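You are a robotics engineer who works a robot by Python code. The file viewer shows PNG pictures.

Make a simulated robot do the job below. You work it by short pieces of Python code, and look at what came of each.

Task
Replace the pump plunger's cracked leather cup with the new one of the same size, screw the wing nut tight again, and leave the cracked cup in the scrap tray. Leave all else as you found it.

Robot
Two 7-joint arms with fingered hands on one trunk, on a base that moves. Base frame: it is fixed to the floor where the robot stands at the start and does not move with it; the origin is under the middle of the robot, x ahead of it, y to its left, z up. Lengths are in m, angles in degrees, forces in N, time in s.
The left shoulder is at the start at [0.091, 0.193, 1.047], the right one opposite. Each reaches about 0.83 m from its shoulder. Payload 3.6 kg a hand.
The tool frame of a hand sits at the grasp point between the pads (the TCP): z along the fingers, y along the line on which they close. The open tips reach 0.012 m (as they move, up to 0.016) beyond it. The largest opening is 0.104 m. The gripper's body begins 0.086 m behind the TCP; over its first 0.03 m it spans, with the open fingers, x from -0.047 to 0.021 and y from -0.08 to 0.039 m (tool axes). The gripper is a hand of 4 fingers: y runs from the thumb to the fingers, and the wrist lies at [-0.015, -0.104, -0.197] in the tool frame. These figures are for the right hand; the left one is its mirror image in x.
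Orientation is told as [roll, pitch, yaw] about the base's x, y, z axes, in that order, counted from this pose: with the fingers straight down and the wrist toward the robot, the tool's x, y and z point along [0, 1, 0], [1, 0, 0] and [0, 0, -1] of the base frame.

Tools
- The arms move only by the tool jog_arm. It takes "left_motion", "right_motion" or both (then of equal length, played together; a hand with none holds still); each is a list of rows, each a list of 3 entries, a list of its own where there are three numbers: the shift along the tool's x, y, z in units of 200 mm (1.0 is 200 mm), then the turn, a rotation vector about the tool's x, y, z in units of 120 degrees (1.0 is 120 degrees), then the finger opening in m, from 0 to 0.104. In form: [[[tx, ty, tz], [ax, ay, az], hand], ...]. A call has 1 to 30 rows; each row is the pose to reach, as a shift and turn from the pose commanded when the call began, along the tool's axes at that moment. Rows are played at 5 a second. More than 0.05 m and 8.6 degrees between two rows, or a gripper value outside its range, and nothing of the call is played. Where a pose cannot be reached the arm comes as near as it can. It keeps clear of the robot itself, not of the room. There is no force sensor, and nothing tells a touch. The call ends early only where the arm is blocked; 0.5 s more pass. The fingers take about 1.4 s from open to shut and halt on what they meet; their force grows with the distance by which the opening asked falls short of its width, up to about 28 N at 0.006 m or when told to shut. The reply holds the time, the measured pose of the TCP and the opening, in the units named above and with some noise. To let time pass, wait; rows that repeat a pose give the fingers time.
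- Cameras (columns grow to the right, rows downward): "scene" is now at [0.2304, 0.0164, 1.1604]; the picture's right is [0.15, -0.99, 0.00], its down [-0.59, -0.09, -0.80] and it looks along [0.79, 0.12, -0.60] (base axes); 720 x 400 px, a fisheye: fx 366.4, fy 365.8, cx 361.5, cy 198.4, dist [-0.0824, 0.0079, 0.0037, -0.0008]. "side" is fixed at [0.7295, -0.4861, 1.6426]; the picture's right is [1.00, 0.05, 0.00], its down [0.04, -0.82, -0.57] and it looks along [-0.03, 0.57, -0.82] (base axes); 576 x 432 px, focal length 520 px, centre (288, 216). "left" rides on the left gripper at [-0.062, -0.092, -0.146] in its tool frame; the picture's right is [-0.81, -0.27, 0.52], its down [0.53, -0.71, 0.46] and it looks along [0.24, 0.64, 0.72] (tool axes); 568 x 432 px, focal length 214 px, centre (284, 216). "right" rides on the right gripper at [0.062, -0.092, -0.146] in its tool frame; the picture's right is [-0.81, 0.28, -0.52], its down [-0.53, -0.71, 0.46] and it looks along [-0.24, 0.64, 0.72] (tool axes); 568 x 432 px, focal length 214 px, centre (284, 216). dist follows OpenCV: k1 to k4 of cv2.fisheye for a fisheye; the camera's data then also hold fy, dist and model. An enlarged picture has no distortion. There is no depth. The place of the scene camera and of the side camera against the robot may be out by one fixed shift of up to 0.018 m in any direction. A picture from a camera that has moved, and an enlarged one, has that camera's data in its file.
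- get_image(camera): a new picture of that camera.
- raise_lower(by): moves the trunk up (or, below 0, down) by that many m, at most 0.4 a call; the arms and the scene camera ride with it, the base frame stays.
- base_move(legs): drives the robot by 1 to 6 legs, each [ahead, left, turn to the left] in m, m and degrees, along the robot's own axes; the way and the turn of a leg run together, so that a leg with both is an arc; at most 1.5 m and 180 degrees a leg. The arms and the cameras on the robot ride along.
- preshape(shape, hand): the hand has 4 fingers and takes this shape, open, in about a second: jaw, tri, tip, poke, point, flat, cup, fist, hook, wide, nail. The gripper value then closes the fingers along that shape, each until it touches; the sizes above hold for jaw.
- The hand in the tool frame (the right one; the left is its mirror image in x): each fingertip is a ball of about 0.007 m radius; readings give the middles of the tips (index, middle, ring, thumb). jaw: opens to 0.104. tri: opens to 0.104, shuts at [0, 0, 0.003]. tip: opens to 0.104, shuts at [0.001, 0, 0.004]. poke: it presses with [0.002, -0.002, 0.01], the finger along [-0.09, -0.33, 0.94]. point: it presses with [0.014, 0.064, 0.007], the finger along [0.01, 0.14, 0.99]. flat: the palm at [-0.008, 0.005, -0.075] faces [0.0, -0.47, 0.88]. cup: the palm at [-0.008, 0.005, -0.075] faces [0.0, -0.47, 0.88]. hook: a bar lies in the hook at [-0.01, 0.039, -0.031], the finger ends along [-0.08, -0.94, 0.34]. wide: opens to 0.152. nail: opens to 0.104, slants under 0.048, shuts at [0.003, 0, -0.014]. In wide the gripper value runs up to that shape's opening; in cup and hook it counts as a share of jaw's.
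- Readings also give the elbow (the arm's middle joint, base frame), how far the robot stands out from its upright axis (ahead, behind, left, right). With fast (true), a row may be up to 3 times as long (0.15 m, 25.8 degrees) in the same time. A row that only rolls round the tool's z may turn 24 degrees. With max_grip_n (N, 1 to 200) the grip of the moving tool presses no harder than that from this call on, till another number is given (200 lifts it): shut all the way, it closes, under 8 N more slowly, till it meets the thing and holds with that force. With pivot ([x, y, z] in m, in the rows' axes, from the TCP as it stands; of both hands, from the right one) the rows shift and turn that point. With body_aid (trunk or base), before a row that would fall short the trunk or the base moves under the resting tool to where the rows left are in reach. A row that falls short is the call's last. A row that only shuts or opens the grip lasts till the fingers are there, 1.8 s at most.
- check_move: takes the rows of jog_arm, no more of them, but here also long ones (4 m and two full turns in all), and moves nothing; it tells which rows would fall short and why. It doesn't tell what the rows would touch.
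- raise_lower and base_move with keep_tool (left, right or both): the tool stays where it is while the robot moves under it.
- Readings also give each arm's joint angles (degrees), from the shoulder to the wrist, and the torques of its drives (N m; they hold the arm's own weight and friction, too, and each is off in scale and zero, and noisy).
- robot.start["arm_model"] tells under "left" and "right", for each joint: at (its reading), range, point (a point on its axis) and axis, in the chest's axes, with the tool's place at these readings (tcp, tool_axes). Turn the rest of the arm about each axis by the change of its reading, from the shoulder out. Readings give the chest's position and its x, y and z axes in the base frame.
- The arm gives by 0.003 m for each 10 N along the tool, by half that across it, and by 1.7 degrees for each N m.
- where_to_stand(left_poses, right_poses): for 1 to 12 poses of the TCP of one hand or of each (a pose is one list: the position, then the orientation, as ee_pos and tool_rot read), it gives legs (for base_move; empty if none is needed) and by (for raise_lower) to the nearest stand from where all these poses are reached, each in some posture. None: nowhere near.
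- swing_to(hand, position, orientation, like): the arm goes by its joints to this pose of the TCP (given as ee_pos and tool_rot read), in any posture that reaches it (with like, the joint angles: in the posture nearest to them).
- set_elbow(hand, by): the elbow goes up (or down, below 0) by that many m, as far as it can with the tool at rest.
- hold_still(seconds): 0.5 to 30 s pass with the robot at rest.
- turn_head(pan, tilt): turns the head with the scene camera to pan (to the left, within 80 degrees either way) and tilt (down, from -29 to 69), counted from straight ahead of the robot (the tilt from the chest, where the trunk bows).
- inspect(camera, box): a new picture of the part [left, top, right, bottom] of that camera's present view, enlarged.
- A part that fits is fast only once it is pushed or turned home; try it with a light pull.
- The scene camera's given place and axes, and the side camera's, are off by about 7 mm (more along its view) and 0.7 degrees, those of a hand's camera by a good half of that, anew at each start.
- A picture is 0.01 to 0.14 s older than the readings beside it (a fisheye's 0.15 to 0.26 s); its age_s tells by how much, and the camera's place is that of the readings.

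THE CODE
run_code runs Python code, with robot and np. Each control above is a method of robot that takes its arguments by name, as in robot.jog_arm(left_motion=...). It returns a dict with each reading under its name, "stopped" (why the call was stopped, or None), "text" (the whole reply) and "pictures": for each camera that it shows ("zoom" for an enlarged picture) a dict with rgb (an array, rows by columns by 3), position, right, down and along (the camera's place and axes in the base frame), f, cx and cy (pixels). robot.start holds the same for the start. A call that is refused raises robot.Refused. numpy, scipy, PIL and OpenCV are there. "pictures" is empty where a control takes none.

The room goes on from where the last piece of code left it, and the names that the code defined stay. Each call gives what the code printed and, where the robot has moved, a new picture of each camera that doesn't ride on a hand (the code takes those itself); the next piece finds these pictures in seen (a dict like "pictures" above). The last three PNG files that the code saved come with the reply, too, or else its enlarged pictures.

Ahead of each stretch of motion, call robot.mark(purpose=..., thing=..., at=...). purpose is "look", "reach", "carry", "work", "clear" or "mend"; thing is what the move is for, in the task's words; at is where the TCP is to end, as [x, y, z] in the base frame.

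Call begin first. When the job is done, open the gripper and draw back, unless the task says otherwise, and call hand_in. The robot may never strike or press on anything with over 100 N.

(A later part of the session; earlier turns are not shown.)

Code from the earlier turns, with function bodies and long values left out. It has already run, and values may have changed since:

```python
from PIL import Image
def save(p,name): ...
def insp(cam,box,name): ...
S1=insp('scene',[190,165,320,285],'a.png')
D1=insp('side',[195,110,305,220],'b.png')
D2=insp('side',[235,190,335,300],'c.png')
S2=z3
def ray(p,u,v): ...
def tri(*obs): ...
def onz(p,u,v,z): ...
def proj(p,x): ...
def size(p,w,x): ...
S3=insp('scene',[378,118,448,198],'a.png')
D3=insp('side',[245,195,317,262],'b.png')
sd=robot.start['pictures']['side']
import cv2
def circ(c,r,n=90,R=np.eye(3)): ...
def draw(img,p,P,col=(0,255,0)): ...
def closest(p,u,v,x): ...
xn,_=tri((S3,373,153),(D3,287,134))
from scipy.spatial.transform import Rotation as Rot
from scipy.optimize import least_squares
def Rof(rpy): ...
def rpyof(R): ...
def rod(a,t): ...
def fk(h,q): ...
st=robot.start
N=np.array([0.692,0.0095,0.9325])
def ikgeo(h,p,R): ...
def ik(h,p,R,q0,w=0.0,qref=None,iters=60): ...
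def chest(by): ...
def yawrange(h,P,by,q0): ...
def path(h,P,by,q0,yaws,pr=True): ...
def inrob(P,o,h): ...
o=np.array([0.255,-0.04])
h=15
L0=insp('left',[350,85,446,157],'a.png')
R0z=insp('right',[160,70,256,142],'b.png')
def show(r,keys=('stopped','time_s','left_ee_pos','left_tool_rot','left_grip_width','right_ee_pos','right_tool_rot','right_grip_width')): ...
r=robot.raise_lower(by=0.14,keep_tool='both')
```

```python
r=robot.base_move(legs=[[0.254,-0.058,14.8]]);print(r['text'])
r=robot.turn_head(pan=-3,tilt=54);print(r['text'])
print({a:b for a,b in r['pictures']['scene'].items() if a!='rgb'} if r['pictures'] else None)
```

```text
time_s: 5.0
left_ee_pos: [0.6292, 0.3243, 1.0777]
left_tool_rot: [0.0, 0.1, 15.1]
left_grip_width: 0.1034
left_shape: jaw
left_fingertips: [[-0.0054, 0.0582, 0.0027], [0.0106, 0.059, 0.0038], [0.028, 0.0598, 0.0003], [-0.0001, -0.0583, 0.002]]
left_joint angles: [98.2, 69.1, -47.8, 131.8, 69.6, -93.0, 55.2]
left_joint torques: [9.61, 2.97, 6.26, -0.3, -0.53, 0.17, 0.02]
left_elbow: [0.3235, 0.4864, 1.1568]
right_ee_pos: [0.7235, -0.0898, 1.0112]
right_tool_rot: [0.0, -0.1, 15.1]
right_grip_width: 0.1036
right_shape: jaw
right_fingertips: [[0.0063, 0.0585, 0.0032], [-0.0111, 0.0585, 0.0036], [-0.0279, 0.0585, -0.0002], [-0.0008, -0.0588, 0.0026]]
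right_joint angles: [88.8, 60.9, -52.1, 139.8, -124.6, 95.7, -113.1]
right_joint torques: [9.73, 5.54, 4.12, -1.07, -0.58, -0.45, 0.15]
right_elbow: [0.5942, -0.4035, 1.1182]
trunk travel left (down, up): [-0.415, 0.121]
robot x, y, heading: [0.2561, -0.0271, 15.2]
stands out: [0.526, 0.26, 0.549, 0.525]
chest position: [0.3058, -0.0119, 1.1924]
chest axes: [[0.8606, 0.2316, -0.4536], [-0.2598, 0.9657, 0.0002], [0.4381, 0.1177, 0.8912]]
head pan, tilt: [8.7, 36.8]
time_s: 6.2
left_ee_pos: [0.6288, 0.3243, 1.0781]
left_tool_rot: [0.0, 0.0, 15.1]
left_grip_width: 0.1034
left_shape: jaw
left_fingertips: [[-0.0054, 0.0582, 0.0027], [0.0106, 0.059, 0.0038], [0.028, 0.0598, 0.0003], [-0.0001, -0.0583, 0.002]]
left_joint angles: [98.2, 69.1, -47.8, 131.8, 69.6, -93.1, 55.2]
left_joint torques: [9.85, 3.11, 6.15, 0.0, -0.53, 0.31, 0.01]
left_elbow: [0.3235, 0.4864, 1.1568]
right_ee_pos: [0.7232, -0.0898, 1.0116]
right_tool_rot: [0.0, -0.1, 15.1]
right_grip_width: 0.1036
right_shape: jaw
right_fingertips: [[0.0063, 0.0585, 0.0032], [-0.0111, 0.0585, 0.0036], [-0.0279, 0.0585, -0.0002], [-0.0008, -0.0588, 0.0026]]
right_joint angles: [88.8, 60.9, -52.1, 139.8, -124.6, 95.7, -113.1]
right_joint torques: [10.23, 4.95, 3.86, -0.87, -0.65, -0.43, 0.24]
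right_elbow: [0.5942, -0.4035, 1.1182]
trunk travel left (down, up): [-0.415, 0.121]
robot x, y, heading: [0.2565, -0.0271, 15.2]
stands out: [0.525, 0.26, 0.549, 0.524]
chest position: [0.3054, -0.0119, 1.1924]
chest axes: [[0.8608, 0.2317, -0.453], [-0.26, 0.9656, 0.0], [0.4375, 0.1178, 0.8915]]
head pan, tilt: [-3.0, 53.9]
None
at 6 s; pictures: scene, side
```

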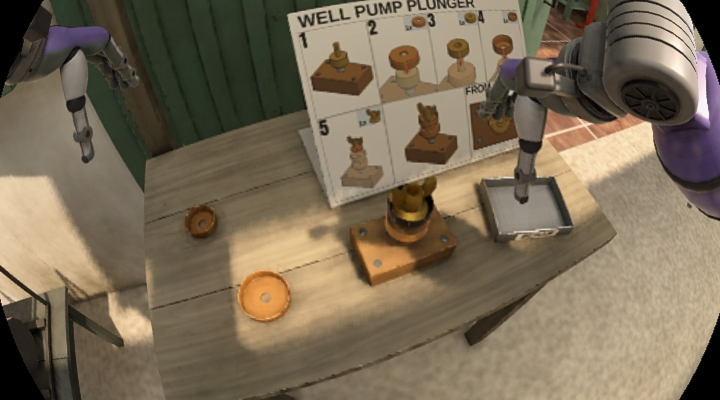

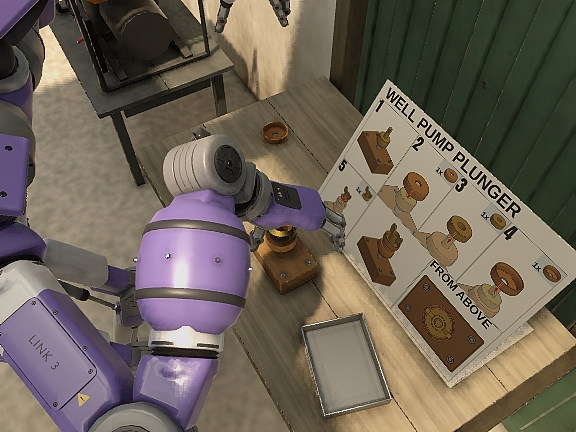

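```python
last=r
cmd={h:[np.array(r[h+'_ee_pos']),Rof(r[h+'_tool_rot']),0.104] for h in('left','right')}
cmd['left'][1]=Rof([0,0,15.1]);cmd['right'][1]=Rof([0,0,15.1])
def rows_of(h,poses):
    p0,Rc,_=cmd[h];rows=[]
    for p,R,g in poses:
        rows.append([list(map(float,Rc.T@(np.array(p)-p0)/0.2)),list(map(float,np.degrees(Rot.from_matrix(Rc.T@R).as_rotvec())/120)),float(g)])
    return rows
def jog(left=None,right=None,check=False,quiet=False,**kw):
    global last
    a={}
    if left is not None and right is not None:
        n=max(len(left),len(right));left=left+[left[-1]]*(n-len(left));right=right+[right[-1]]*(n-len(right))
    if left is not None:a['left_motion']=rows_of('left',left)
    if right is not None:a['right_motion']=rows_of('right',right)
    if check:
        r=robot.check_move(**a);print(r['text']);return r
    r=robot.jog_arm(**a,**kw);last=r
    for h,ps in(('left',left),('right',right)):
        if ps is not None:
            cmd[h]=[np.array(ps[-1][0],float),ps[-1][1],ps[-1][2]]
            if not quiet: rep(h)
    if r['stopped'] or 'short' in r['text']:print('!!',r['text'])
    return r
def rep(h,r=None):
    r=r or last
    print(h,'t',r['time_s'],'pos',r[h+'_ee_pos'],'err mm',np.round(1000*(np.array(r[h+'_ee_pos'])-cmd[h][0]),1),'rot',r[h+'_tool_rot'],'cmd',np.round(rpyof(cmd[h][1]),1),'grip',r[h+'_grip_width'])
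    print('   tips',r[h+'_fingertips'],'\n   q',r[h+'_joint angles'],'tau',r[h+'_joint torques'])
def ease(n,a=0.25):
    t=np.linspace(0,1,2001);v=np.minimum(1,np.minimum(t,1-t)/a+0.15);s=np.r_[0,np.cumsum((v[1:]+v[:-1])/2)];s/=s[-1]
    return np.interp(np.arange(1,n+1)/n,t,s)
def bez(P,s):
    P=[np.array(x,float) for x in P]
    while len(P)>1:P=[a+(b-a)*s for a,b in zip(P[:-1],P[1:])]
    return P[0]
def yawof(h): return rpyof(cmd[h][1])[2]
def seg(P,y0,y1,g0,g1,n,a=0.25):
    return [(bez(P,s),Rof([0,0,y0+(y1-y0)*s]),g0+(g1-g0)*s) for s in ease(n,a)]
def zoomat(cam,x,k=6,name=None):
    p=robot.get_image(camera=cam)['pictures'][cam]
    d=np.array(x)-p['position'];X,Y,Z=d@p['right'],d@p['down'],d@p['along']
    if p.get('model')=='fisheye':
        rr=np.hypot(X,Y);th=np.arctan2(rr,Z);D=p['dist'];td=th*(1+D[0]*th**2+D[1]*th**4+D[2]*th**6+D[3]*th**8)
        u,v=p['cx']+p['f']*td*X/rr,p['cy']+p['fy']*td*Y/rr
    else:u,v=p['cx']+p['f']*X/Z,p['cy']+p['f']*Y/Z
    H,W=p['rgb'].shape[:2];w,hh=(W/k,H/k) if cam!='scene' else (400/k,400/k)
    u=np.clip(u,w/2,W-w/2);v=np.clip(v,hh/2,H-hh/2)
    z=robot.inspect(camera=cam,box=[float(u-w/2),float(v-hh/2),float(u+w/2),float(v+hh/2)])['pictures']['zoom']
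    if name:save(z,name)
    return z
N0=np.array([0.695,0.005,0.938])
S4=zoomat('scene',N0-[0,0,0.04],3.2,'a.png')
R1=zoomat('right',N0-[0,0,0.04],3.5,'b.png')
L1=zoomat('left',[0.66,0.32,0.8],4,'c.png')
Lp=seg([cmd['left'][0],[0.66,0.12,1.07],[0.695,0.005,1.0]],15.1,-146.5,0.104,0.075,23,0.12)
Rp=seg([cmd['right'][0],[0.63,-0.25,1.0]],15.1,50,0.104,0.104,9)
jog(Lp,Rp,check=True)
```

```text
right hand would fall short: row 3, 4, 5, 6, 7, 8, 9, 10 (row 3: joint 4 at its end (1 is at the shoulder); short by 0.016 m and 3.0 degrees; another posture of the arm reaches the last pose; with body_aid the robot looks for a place from which the rows are in reach)
left fingertips at the last pose, as now bent (base frame): [[0.643, -0.022, 0.997], [0.652, -0.037, 0.996], [0.661, -0.051, 1.0], [0.744, 0.038, 0.998]]
right fingertips at the last pose, as now bent (base frame): [[0.663, -0.201, 0.997], [0.676, -0.211, 0.996], [0.689, -0.222, 1.0], [0.592, -0.294, 0.998]]
at 6 s; pictures: scene, side, a.png, b.png, c.png
```

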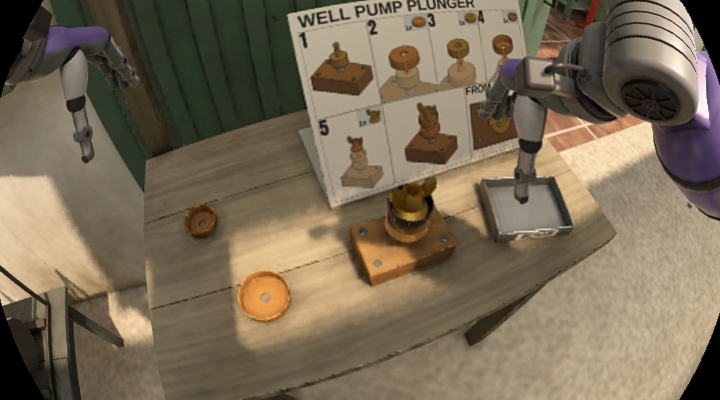

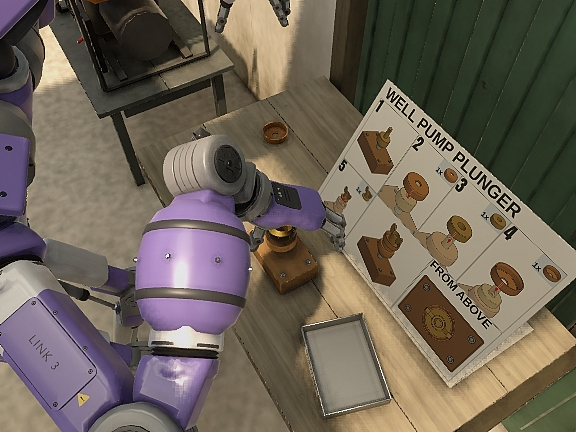

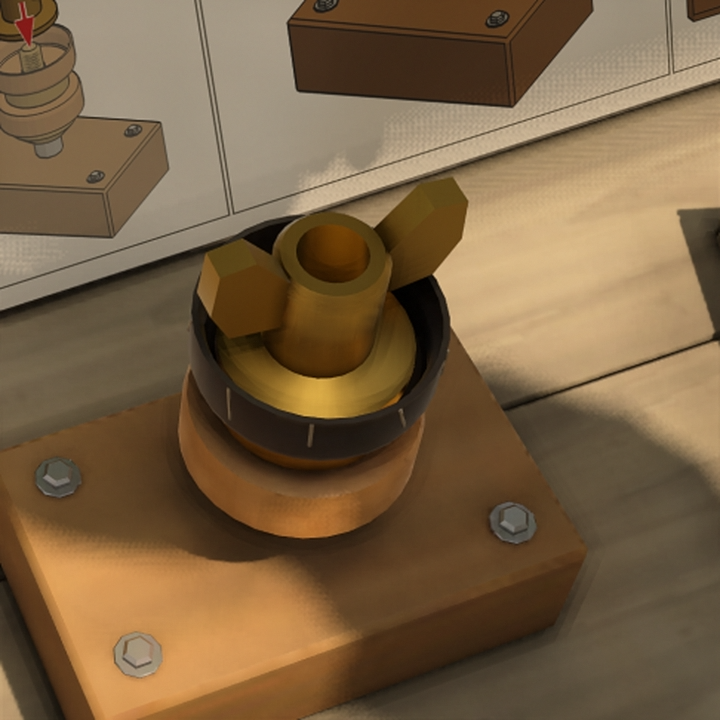

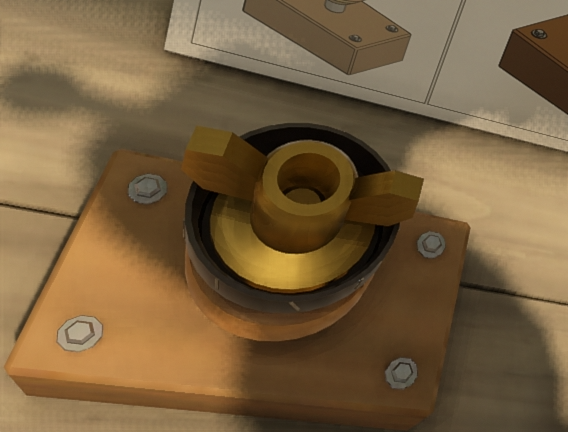

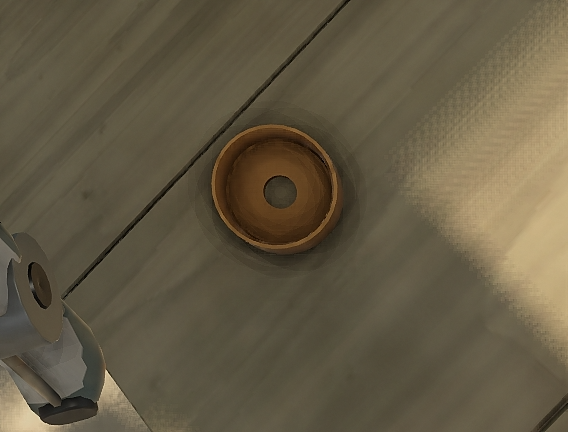

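```python
OBS=[]
def add(cam,p,**k):
    for n,uv in k.items():OBS.append((cam,p,n,np.array(uv,float)))
add('scene',S2,T=(379,150),NL=(236,539),NR=(531,455),FL=(155,442))
add('scene',S1,small=(201,224),big=(532,457))
add('side',D2,T=(271,101),NL=(172,171),NR=(279,332),FR=(378,281))
add('side',D1,small=(387,98),big=(202,297))
add('left',L0,T=(250,85),NR=(429,211),FL=(159,419))
add('right',R0z,T=(331,98),FL=(83,258),NL=(84,375),FR=(385,346))
add('scene',S4,T=(332,253),FL=(56,474),NL=(136,652),NR=(514,519))
add('right',R1,T=(308,174),FL=(146,186),NL=(77,331),NR=(401,372),FR=(431,242))
add('left',L1,small=(280,192))
CAMS=['scene','side','left','right']
CAL={c:np.zeros(6) for c in CAMS}
def corr(cam,p,c=None):
    c=CAL[cam] if c is None else c
    B=np.stack([p['right'],p['down'],p['along']],1);U,_,Vt=np.linalg.svd(B);B=U@Vt
    B2=B@Rot.from_rotvec(c[3:]).as_matrix()
    q=dict(p);q['position']=p['position']+B@c[:3];q['right'],q['down'],q['along']=B2.T
    return q
LM={}
def ba(extra=None,verbose=True):
    names=sorted({o[2] for o in OBS if not isinstance(o[2],tuple)})
    x0=[]
    for n in names:
        ob=[(o[1],*o[3]) for o in OBS if o[2]==n];x0.append(tri(*ob)[0])
    sp={'scene':.009,'side':.009,'left':.003,'right':.003};sr={'scene':.5,'side':.5,'left':.3,'right':.3}
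    def res(x):
        out=[];cs=x[:24].reshape(4,6);L=dict(zip(names,x[24:].reshape(-1,3)))
        for cam,p,n,uv in OBS:
            q=corr(cam,p,cs[CAMS.index(cam)]);X=np.array(n) if isinstance(n,tuple) else L[n]
            z=(X-q['position'])@q['along']
            out+=list((proj(q,X)-uv)*z/q['f']/(0.0004+0.0006*z))
        for i,c in enumerate(CAMS):out+=list(cs[i,:3]/sp[c])+list(np.degrees(cs[i,3:])/sr[c])
        return np.array(out)
    s=least_squares(res,np.r_[np.zeros(24),np.ravel(x0)],x_scale=1e-3)
    cov=np.linalg.inv(s.jac.T@s.jac);sdv=np.sqrt(np.diag(cov))
    for i,c in enumerate(CAMS):
        CAL[c]=s.x[6*i:6*i+6]
        if verbose:print(c,np.round(CAL[c][:3]*1000,1),np.round(np.degrees(CAL[c][3:]),2))
    for i,n in enumerate(names):
        LM[n]=s.x[24+3*i:27+3*i]
        if verbose:print(n,LM[n],np.round(1000*sdv[24+3*i:27+3*i],1))
    rr=s.fun[:2*len(OBS)].reshape(-1,2);print('rms',np.sqrt((rr**2).mean()),[(OBS[i][0],OBS[i][2],np.round(rr[i],1)) for i in range(len(OBS)) if np.abs(rr[i]).max()>1.5])
ba()
for cam,p,a,b in(('right',R1,(207,139),(407,185)),('scene',S4,(231,256),(441,194))):
    q=corr(cam,p);A=onz(q,*a,LM['T'][2]+0.0105);B=onz(q,*b,LM['T'][2]+0.0105);print(A,B,np.degrees(np.arctan2(*(B-A)[1::-1])))
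Rp=seg([cmd['right'][0],[0.74,-0.2,1.01],[0.70,-0.30,1.0]],15.1,50,0.104,0.104,9)
jog(Lp,Rp,check=True)
```

```text
scene [ 9.2 -1.3  6.1] [ 0.09  0.21 -0.64]
side [ 2.   3.3 -2.2] [0.01 0.18 0.2 ]
left [-0.1  3.3 -2.3] [-0.17  0.16  0.07]
right [-0.1 -0.4  1.8] [ 0.52 -0.15 -0.11]
FL [0.6898 0.0582 0.8411] [1.9 2.3 2.2]
FR [ 0.7453 -0.0251  0.8409] [2.1 2.5 2.5]
NL [0.6466 0.0296 0.8407] [1.9 2.3 2.1]
NR [ 0.7018 -0.0538  0.8411] [2.  2.5 2.3]
T [0.6964 0.0023 0.9392] [1.9 2.3 2.1]
big [0.5765 0.1706 0.8   ] [2.4 2.3 2.5]
small [0.665  0.3185 0.8002] [2.4 2.3 3. ]
rms 0.3188308737345188 []
[0.6824 0.0219 0.9497] [ 0.7091 -0.0184  0.9497] -56.58712901824314
[0.683  0.0225 0.9497] [ 0.7084 -0.017   0.9497] -57.26067945160778
right hand would fall short: row 7, 8, 9, 10, 11, 12, 13, 14, 15, 16, 17, 18, 19, 20, 21, 22, 23 (row 7: joint 7 at its end (1 is at the shoulder); short by 0.029 m and 5.0 degrees; another posture of the arm reaches the last pose; with body_aid the robot looks for a place from which the rows are in reach)
left fingertips at the last pose, as now bent (base frame): [[0.643, -0.022, 0.997], [0.652, -0.037, 0.996], [0.661, -0.051, 1.0], [0.744, 0.038, 0.998]]
right fingertips at the last pose, as now bent (base frame): [[0.733, -0.251, 0.997], [0.746, -0.261, 0.996], [0.759, -0.272, 1.0], [0.662, -0.344, 0.998]]
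at 6 s; pictures: scene, side
```

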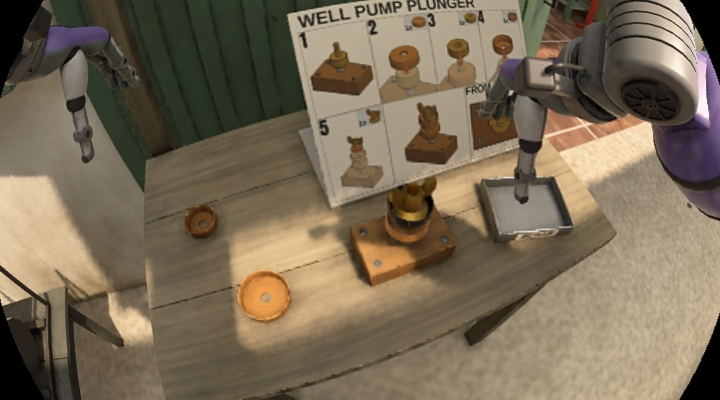

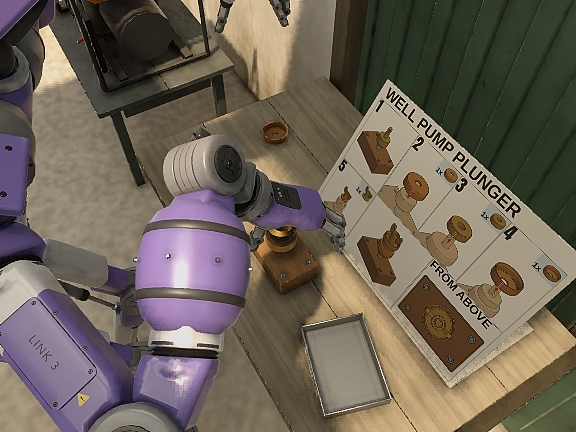

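```python
T=LM['T'].copy()
Rp=seg([cmd['right'][0],[0.73,-0.2,1.01],[0.70,-0.30,1.0]],15.1,20,0.104,0.104,9)
Lp=seg([cmd['left'][0],[0.66,0.12,1.07],[T[0],T[1],0.99]],15.1,-146.7,0.104,0.075,23,0.12)
jog(Lp,Rp,check=True)
test=Lp[3::4]+[Lp[-1]]+[(np.r_[T[:2],0.934],Rof([0,0,y]),0.05) for y in np.arange(-146.7,55,20)]
jog(test,[Rp[-1]],check=True)
```

```text
every row is in reach
left fingertips at the last pose, as now bent (base frame): [[0.645, -0.024, 0.987], [0.653, -0.039, 0.986], [0.662, -0.054, 0.99], [0.746, 0.035, 0.988]]
right fingertips at the last pose, as now bent (base frame): [[0.752, -0.274, 0.997], [0.759, -0.289, 0.996], [0.765, -0.305, 1.0], [0.644, -0.319, 0.998]]
every row is in reach
left fingertips at the last pose, as now bent (base frame): [[0.736, 0.045, 0.931], [0.723, 0.056, 0.93], [0.71, 0.067, 0.934], [0.661, -0.045, 0.932]]
right fingertips at the last pose, as now bent (base frame): [[0.752, -0.274, 0.997], [0.759, -0.289, 0.996], [0.765, -0.305, 1.0], [0.644, -0.319, 0.998]]
at 6 s; pictures: scene, side
```

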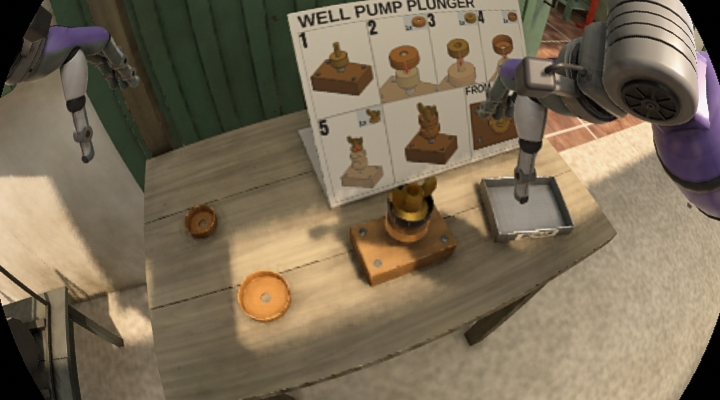

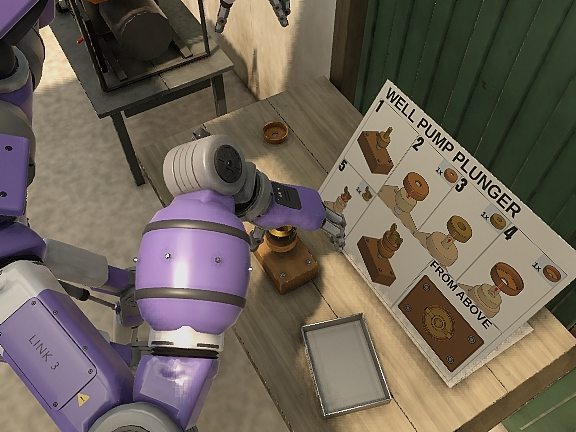

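```python
robot.mark(purpose='reach',thing='wing nut',at=[float(T[0]),float(T[1]),0.934])
r=robot.preshape(shape='tri',hand='left');print(r['left_fingertips'],r['left_grip_width'])
r=jog(Lp,Rp)
print(r['chest position'],r['left_elbow'])
L2=zoomat('left',T-[0,0,0.03],3,'a.png')
save(robot.get_image(camera='left')['pictures']['left'],'b.png')
D4=zoomat('side',T+[0,0,0.02],4,'c.png')
```

```text
[[-0.0096, 0.0583, 0.0025], [0.0087, 0.0593, 0.0039], [0.0244, -0.0075, -0.0507], [-0.0001, -0.0583, 0.002]] 0.1019
left t 12.2 pos [0.6968, 0.002, 0.9899] err mm [ 0.4 -0.3 -0.1] rot [0.0, 0.0, -146.9] cmd [   0.     0.  -146.7] grip 0.0757
   tips [[-0.0088, 0.0455, 0.0049], [0.0088, 0.045, 0.0038], [0.0249, -0.0073, -0.0552], [-0.0003, -0.0457, 0.0019]] 
   q [109.9, 1.2, -76.8, 65.7, 115.5, -102.6, -92.0] tau [17.15, -1.09, 6.33, 1.92, 0.54, -0.12, 0.05]
right t 12.2 pos [0.6987, -0.2989, 1.0003] err mm [-1.3  1.1  0.3] rot [0.0, -0.2, 19.9] cmd [ 0.  0. 20.] grip 0.1036
   tips [[0.0063, 0.0585, 0.0032], [-0.0111, 0.0585, 0.0036], [-0.0279, 0.0585, -0.0002], [-0.0008, -0.0588, 0.0026]] 
   q [79.1, 117.6, -60.2, 135.8, -97.3, 39.9, -154.3] tau [1.88, 10.43, 4.18, -2.15, -0.21, -0.94, 0.23]
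[0.307, -0.0126, 1.1901] [0.5802, 0.2356, 1.1512]
at 12 s; pictures: scene, side, a.png, b.png, c.png
```

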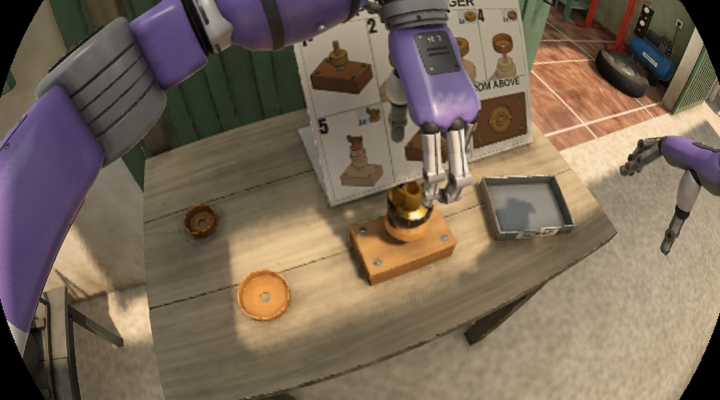

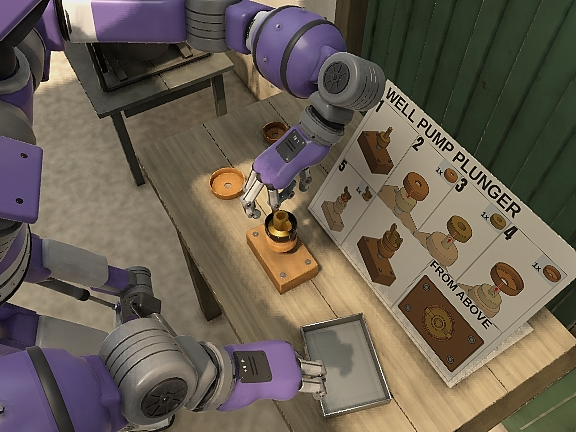

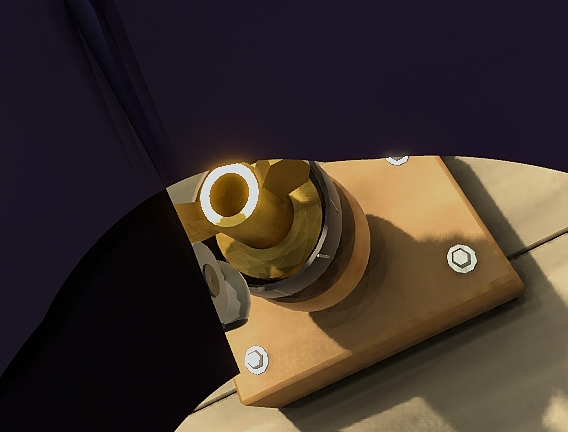

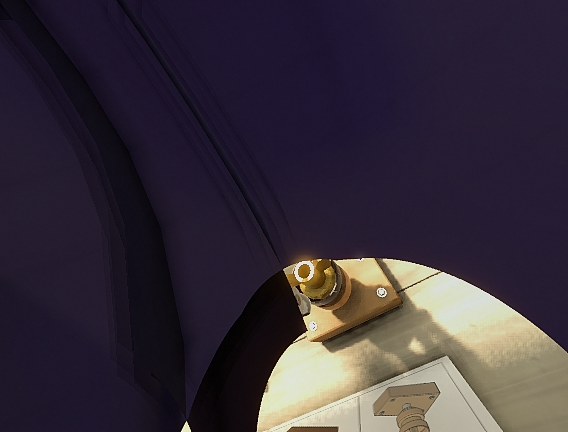

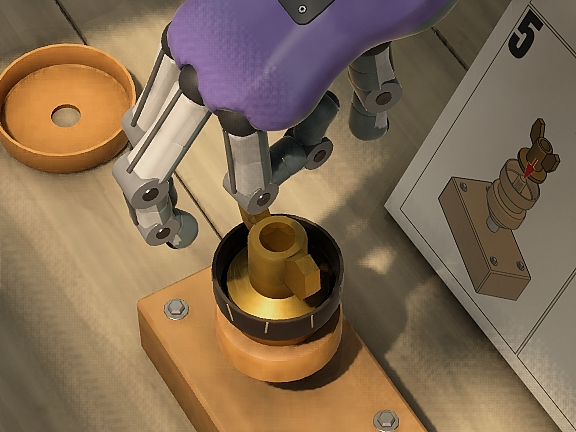

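```python
q=corr('left',L2)
for n in LM:print(n,proj(q,LM[n]))
```

```text
FL [475.0364 242.6491]
FR [268.6134 345.5956]
NL [409.4244 138.9992]
NR [228.9327 237.9994]
T [247.5122 180.6228]
big [783.1927  27.2741]
small [1664.8901  313.4223]
at 12 s; pictures: none, as the robot has not moved
```

```python
add('left',L2,T=(229,193),FL=(461,257),FR=(254,358))
ba()
def tips(h,r=None):
    r=r or last
    return np.array(r[h+'_ee_pos'])+np.array(r[h+'_fingertips'])@Rof(r[h+'_tool_rot']).T
def overlay_tips(cam,p,h,name,r=None,extra=()):
    q=corr(cam,p);img=p['rgb'].copy()
    for x in list(tips(h,r)):
        u=proj(q,x);rad=0.007*q['f']/((x-q['position'])@q['along'])
        cv2.circle(img,tuple(np.round(u*16).astype(int).tolist()),int(rad*16),(0,255,0),1,cv2.LINE_AA,4)
    for P in extra:draw(img,q,P,(255,0,255))
    save(img,name)
S5=zoomat('scene',[0.68,0,0.97],3,None)
ex=[circ(LM['T'],0.012)]
overlay_tips('side',D4,'left','a.png',extra=ex);overlay_tips('scene',S5,'left','b.png',extra=ex);overlay_tips('left',L2,'left','c.png',extra=ex)
```

```text
scene [12.8 -3.1  7. ] [ 0.1   0.23 -0.71]
side [ 1.9  4.3 -4.5] [-0.07  0.33  0.17]
left [ 2.3  1.4 -1.9] [ 0.01  0.1  -0.09]
right [3.1 0.5 2.4] [ 0.64  0.04 -0.17]
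FL [0.6926 0.0549 0.8416] [0.7 0.7 2. ]
FR [ 0.748  -0.0286  0.842 ] [0.9 1.  2.1]
NL [0.6493 0.0262 0.8414] [0.8 0.9 1.9]
NR [ 0.7045 -0.0572  0.8421] [0.9 1.  2.1]
T [ 0.6986 -0.001   0.9403] [0.9 0.8 1.9]
big [0.5795 0.1673 0.8001] [1.3 1.1 2.4]
small [0.6683 0.3156 0.8001] [1.1 1.  2.8]
rms 0.33152782642358847 []
at 12 s; pictures: a.png, b.png, c.png
```

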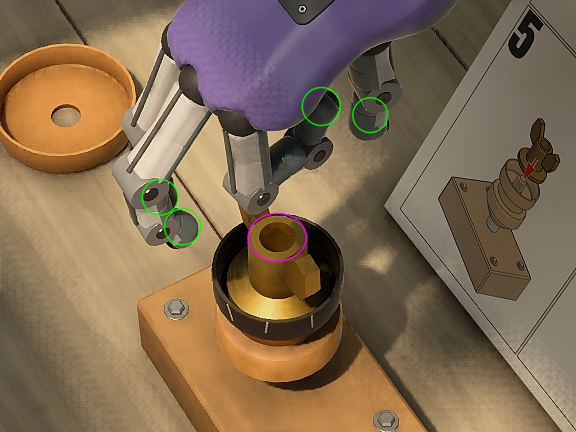

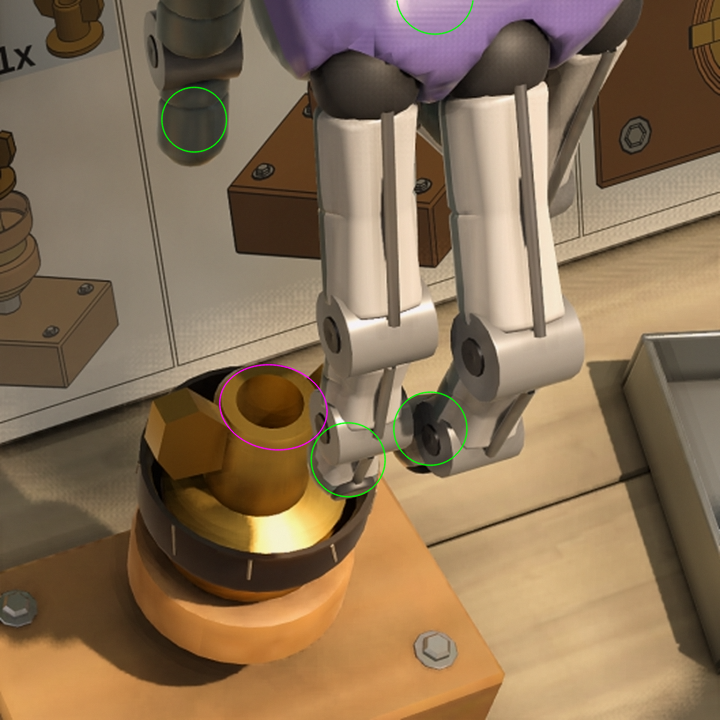

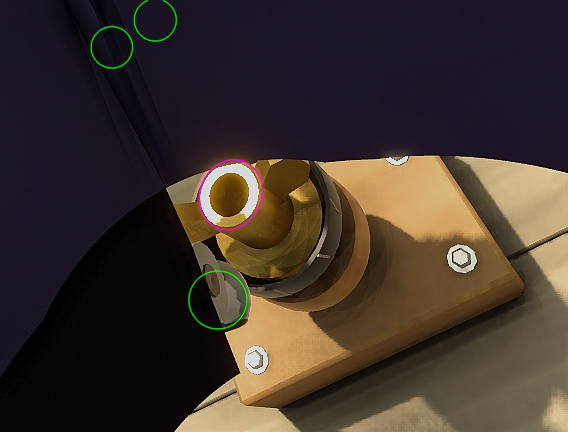

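```python
AX=LM['T'][:2].copy();ZT=LM['T'][2]
HUB=np.array([0,0.001,0])
def nutpose(y,z,g,hub=None,ax=None):
    R=Rof([0,0,y]);hub=HUB if hub is None else hub;ax=AX if ax is None else ax
    return (np.r_[ax,z]-R@np.r_[hub[:2],0],R,g)
Y0=-146.7;zg=0.936
robot.mark(purpose='reach',thing='wing nut',at=[float(AX[0]),float(AX[1]),zg])
pg=nutpose(Y0,zg,0)[0]
P=seg([cmd['left'][0],np.r_[pg[:2],0.97],pg],Y0,Y0,0.075,0.045,5)
r=jog(P+[nutpose(Y0,zg,0.0)])
D5=zoomat('side',T+[0,0,0.0],6,'a.png');S5=zoomat('scene',T,4,'b.png');R2=zoomat('right',T,6,'c.png')
```

```text
left t 15.7 pos [0.6993, -0.0028, 0.9364] err mm [-0.2 -2.4  0.4] rot [0.2, -0.1, -146.6] cmd [   0.     0.  -146.7] grip 0.0135
   tips [[-0.0122, 0.0106, 0.0036], [0.0037, 0.0137, 0.0036], [0.0253, -0.0072, -0.0609], [-0.0005, -0.0188, 0.0029]] 
   q [105.2, 0.4, -80.1, 63.4, 112.0, -98.6, -96.3] tau [16.71, 1.53, 5.53, 1.46, -0.06, -1.05, 0.13]
at 16 s; pictures: scene, side, a.png, b.png, c.png
```

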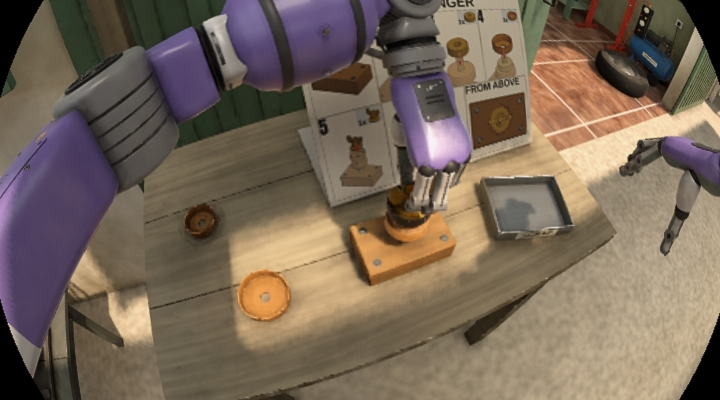

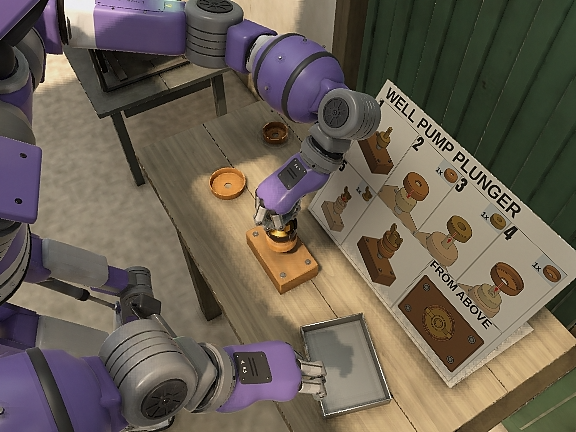

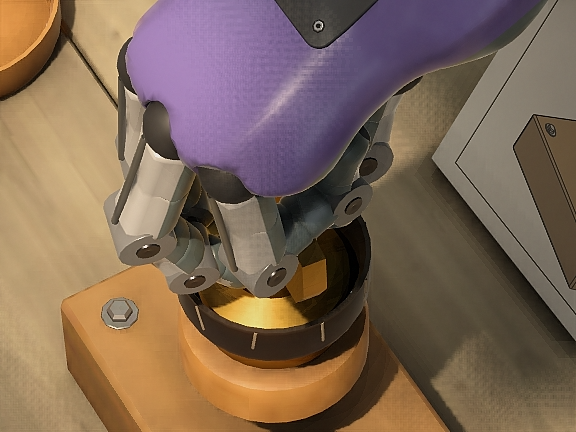

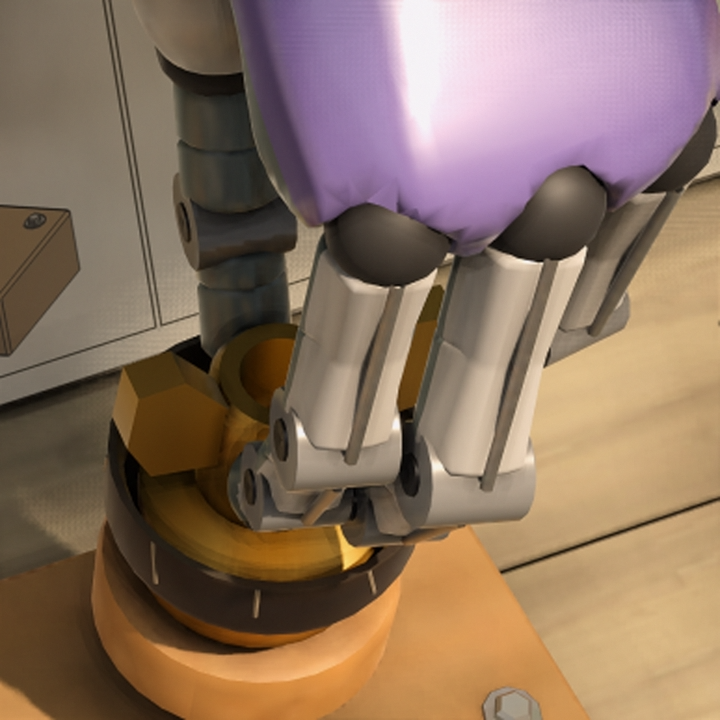

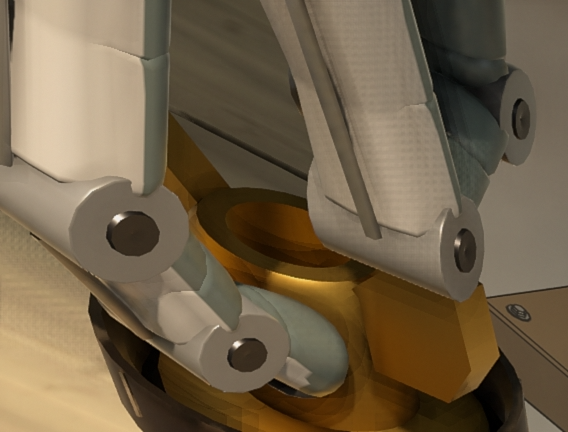

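```python
Rm=Rof(last['left_tool_rot']);pm=np.array(last['left_ee_pos'])
for a,b in(((464,250),(277,277)),((519,117),(353,206)),((244,354),(194,280))):
    x,e=tri((corr('right',R2),*a),(corr('side',D5),*b));print(Rm.T@(x-pm),e)
def hubfit(t):
    t=np.array(t)[[0,1,3],:2];A=2*(t[1:]-t[0]);b=(t[1:]**2).sum(1)-(t[0]**2).sum();c=np.linalg.solve(A,b);return c,np.linalg.norm(t[0]-c)
def hubrep(h='left'):
    c,rr=hubfit(last[h+'_fingertips']);R=Rof(last[h+'_tool_rot'])
    print('   circle in tool',np.round(c*1000,1),'r',round(rr*1000,1),'in base',np.array(last[h+'_ee_pos'])+R@np.r_[c,0])
hubrep()
AX=np.array([0.6995,-0.0007]);HUB=np.array([-0.0017,-0.0012,0])
robot.mark(purpose='work',thing='wing nut',at=[float(AX[0]),float(AX[1]),0.938])
r=jog([nutpose(Y0+35*s,zg+0.0003*s,0.0) for s in ease(7,0.35)]);hubrep()
D5=zoomat('side',T+[0,0,0.0],6,'a.png');S5=zoomat('scene',T,4,'b.png');R2=zoomat('right',T,6,'c.png')
```

```text
[ 0.0368  0.0198 -0.033 ] [2.4557710697411958e-05, 2.455771069750548e-05]
[ 0.0326 -0.0055 -0.0419] [0.00025693475750968107, 0.0002569347575097237]
[ 0.0077  0.0291 -0.001 ] [0.00014244295583322857, 0.00014244295583326706]
   circle in tool [-1.5 -2.2] r 16.7 in base [ 0.7003 -0.0004  0.9364]
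left t 17.5 pos [0.701, -0.0021, 0.9365] err mm [0.4 0.3 0.2] rot [0.1, -0.2, -111.6] cmd [   0.     0.  -111.7] grip 0.0139
   tips [[-0.0074, 0.0117, 0.0037], [0.0089, 0.0117, 0.003], [0.0246, -0.0042, -0.0661], [-0.0038, -0.0175, 0.0026]] 
   q [102.2, 13.0, -78.2, 82.2, 107.0, -77.5, -61.8] tau [16.27, -0.74, 7.39, 2.01, 0.38, -0.01, 0.12]
   circle in tool [ 0.7 -2.1] r 16.0 in base [ 0.7025 -0.0004  0.9365]
at 17 s; pictures: scene, side, a.png, b.png, c.png
```

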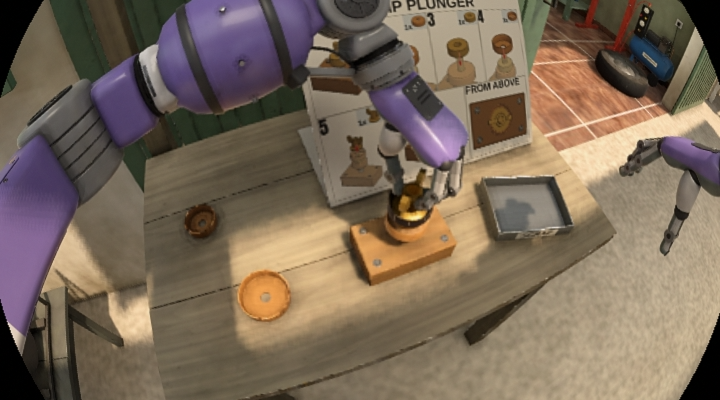

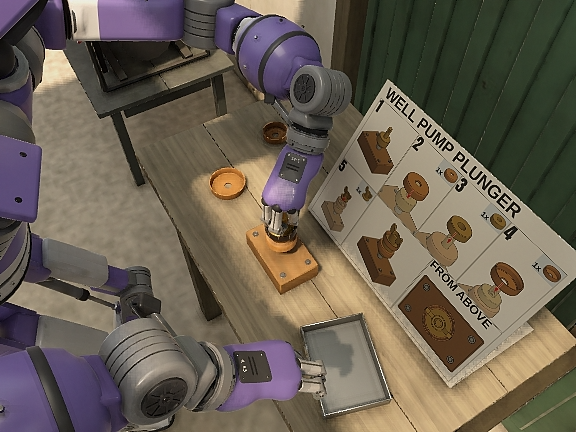

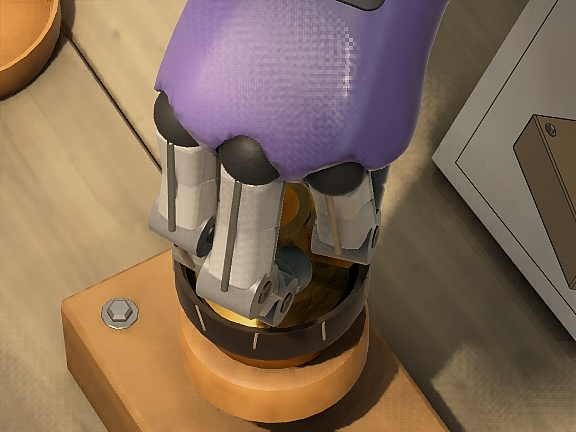

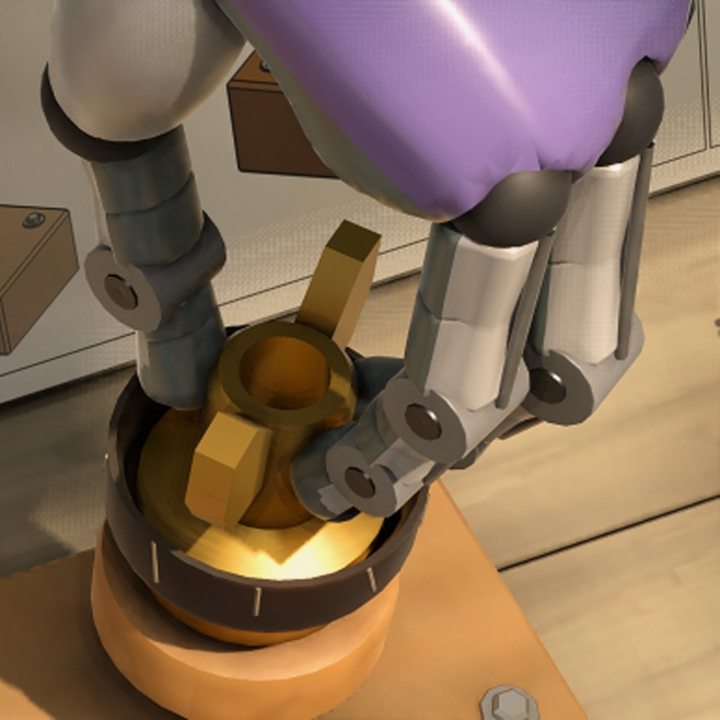

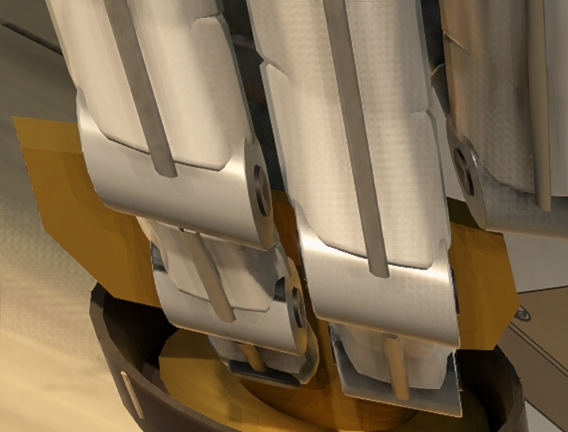

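```python
def wingang(cam,p,a,b,z):
    q=corr(cam,p);A=onz(q,*a,z);B=onz(q,*b,z);d=B-A
    print('wing dir',round(np.degrees(np.arctan2(d[1],d[0])),1),'span',round(np.linalg.norm(d),4),'mid',(A+B)/2)
wingang('scene',S5,(229,438),(353,240),ZT+0.011)
HUB=np.array([-0.001,-0.0012,0])
r=jog([nutpose(Y0+35+148*s,zg+0.0003+0.0012*s,0.0) for s in ease(21,0.12)]);hubrep()
D5=zoomat('side',T+[0,0,0.0],6,'a.png');S5=zoomat('scene',T,4,'b.png');L3=zoomat('left',T,4,'c.png')
```

```text
wing dir -17.5 span 0.0472 mid [ 0.6988 -0.0004  0.9513]
left t 22.3 pos [0.7014, -0.0003, 0.9369] err mm [ 1.5 -1.1 -0.6] rot [0.2, -0.5, 36.4] cmd [ 0.   0.  36.3] grip 0.0122
   tips [[-0.0096, 0.0094, 0.0036], [0.0125, 0.0104, 0.0029], [0.0246, -0.0042, -0.0661], [0.0034, -0.0168, 0.0019]] 
   q [108.7, 1.1, -92.1, 106.0, 49.9, -111.3, 120.3] tau [15.33, 1.46, 7.43, 0.62, -0.92, -1.39, 0.06]
   circle in tool [ 2.  -1.2] r 15.7 in base [0.6993 0.0006 0.9369]
at 22 s; pictures: scene, side, a.png, b.png, c.png
```

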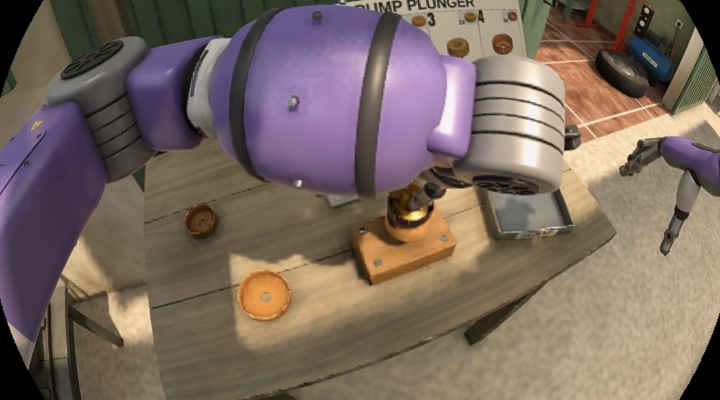

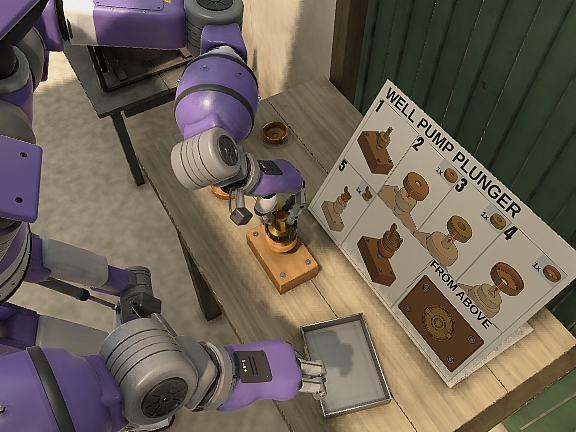

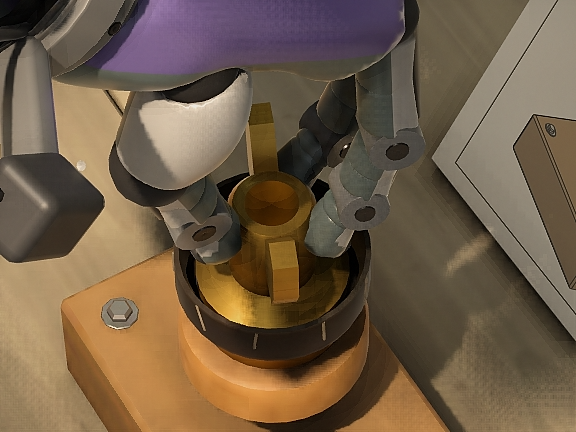

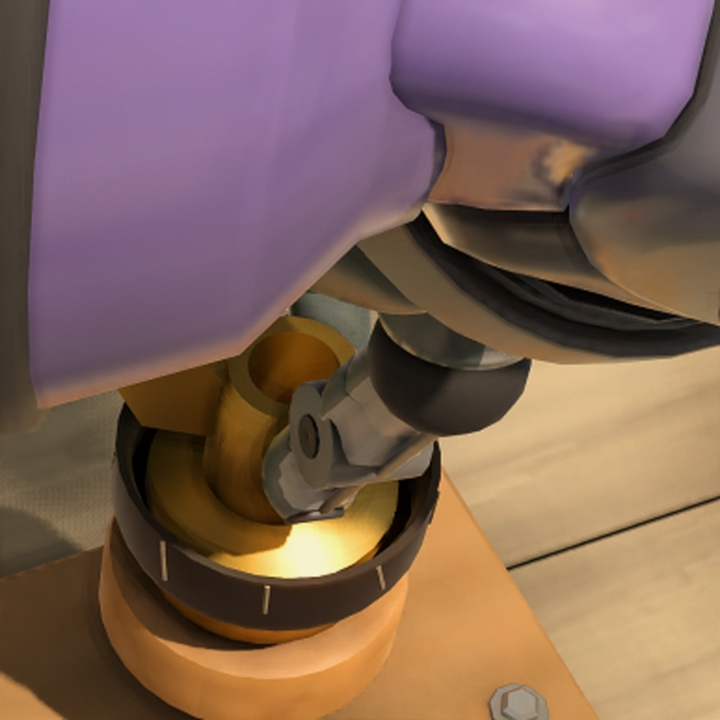

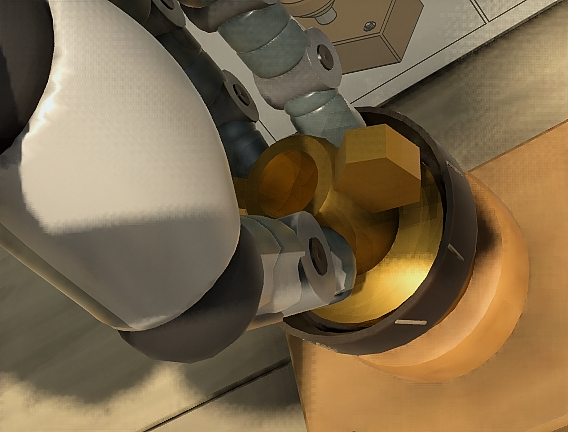

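```python
def zonaxis(cam,p,u,v,ax=None):
    q=corr(cam,p);o,d=ray(q,u,v);ax=LM['T'][:2] if ax is None else ax
    t=((ax-o[:2])@d[:2])/(d[:2]@d[:2]);x=o+d*t
    return x[2],np.round(1000*(x[:2]-ax),1)
def crop(p,c,half,k,name,marks=()):
    img=p['rgb'];u,v=int(c[0]),int(c[1])
    sub=img[max(0,v-half):v+half,max(0,u-half):u+half];o=(max(0,u-half),max(0,v-half))
    big=cv2.resize(sub,None,fx=k,fy=k,interpolation=cv2.INTER_CUBIC)
    Image.fromarray(big).save(name);return o
print('start',zonaxis('side',D3,287,134),zonaxis('side',D2,271,101),zonaxis('side',D4,277.5,236))
print('now',zonaxis('side',D5,272,202),zonaxis('left',L3,289,179))
wingang('side',D5,(259,113),(283,254),ZT+0.012)
print(crop(D5,(272,200),110,4,'a.png'))
```

```text
start (np.float64(0.9404518427487801), array([0.3, 0. ])) (np.float64(0.9406407185660508), array([0., 0.])) (np.float64(0.9406895190150528), array([0.4, 0. ]))
now (np.float64(0.9413585286288876), array([0.5, 0. ])) (np.float64(0.9420370245150991), array([ 3.6, -1.3]))
wing dir -79.0 span 0.0475 mid [ 0.6989 -0.0021  0.9523]
(162, 90)
at 22 s; pictures: a.png
```

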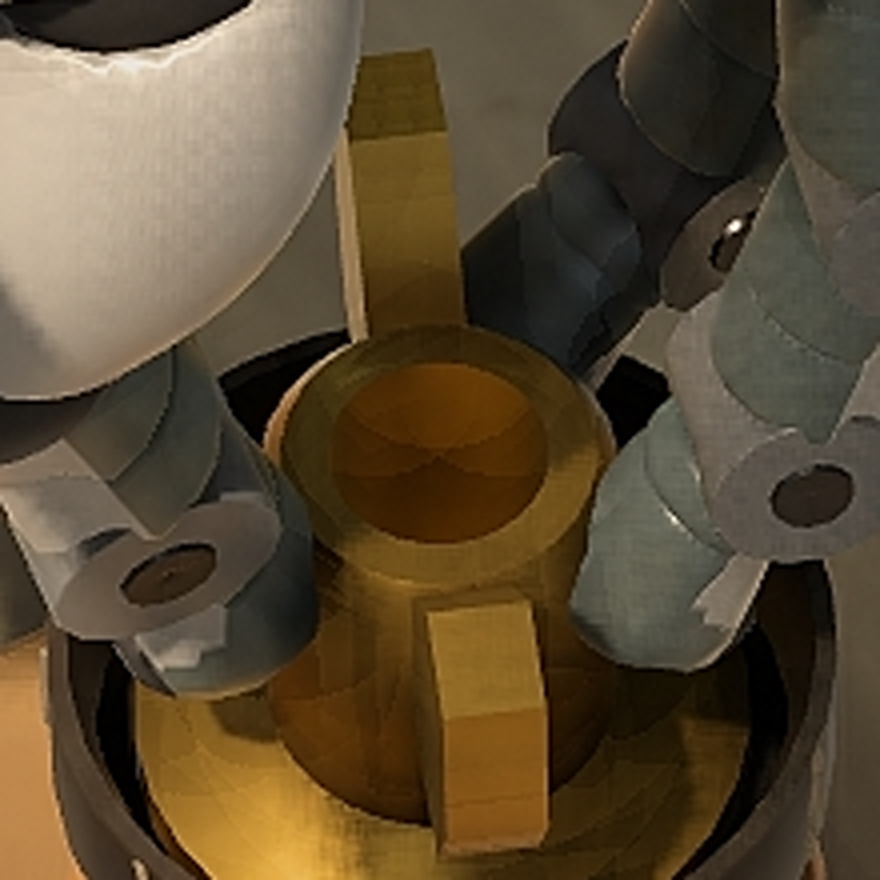

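```python
L4=zoomat('left',[0.70,-0.01,0.87],2.5,'a.png')
q=corr('left',L4)
for n in LM:print(n,proj(q,LM[n]))
overlay_tips('left',L3,'left','b.png',extra=[circ(LM['T']+[0,0,0.0007],0.012),circ(LM['T']+[0,0,-0.023],0.028)])
overlay_tips('side',D5,'left','c.png',extra=[circ(LM['T']+[0,0,0.0007],0.012),circ(LM['T']+[0,0,-0.023],0.028)])
print(L3['position'],np.array(last['left_ee_pos'])+Rof(last['left_tool_rot'])@[-0.062,-0.092,-0.146])
```

```text
FL [181.8178 219.9628]
FR [356.2279 131.4325]
NL [207.5911 324.4895]
NR [411.025  236.4033]
T [167.5302 157.4626]
big [ 21.801  388.3971]
small [-50.1817 209.2177]
[ 0.6629 -0.1069  1.0817] [ 0.6634 -0.106   1.0819]
at 22 s; pictures: a.png, b.png, c.png
```

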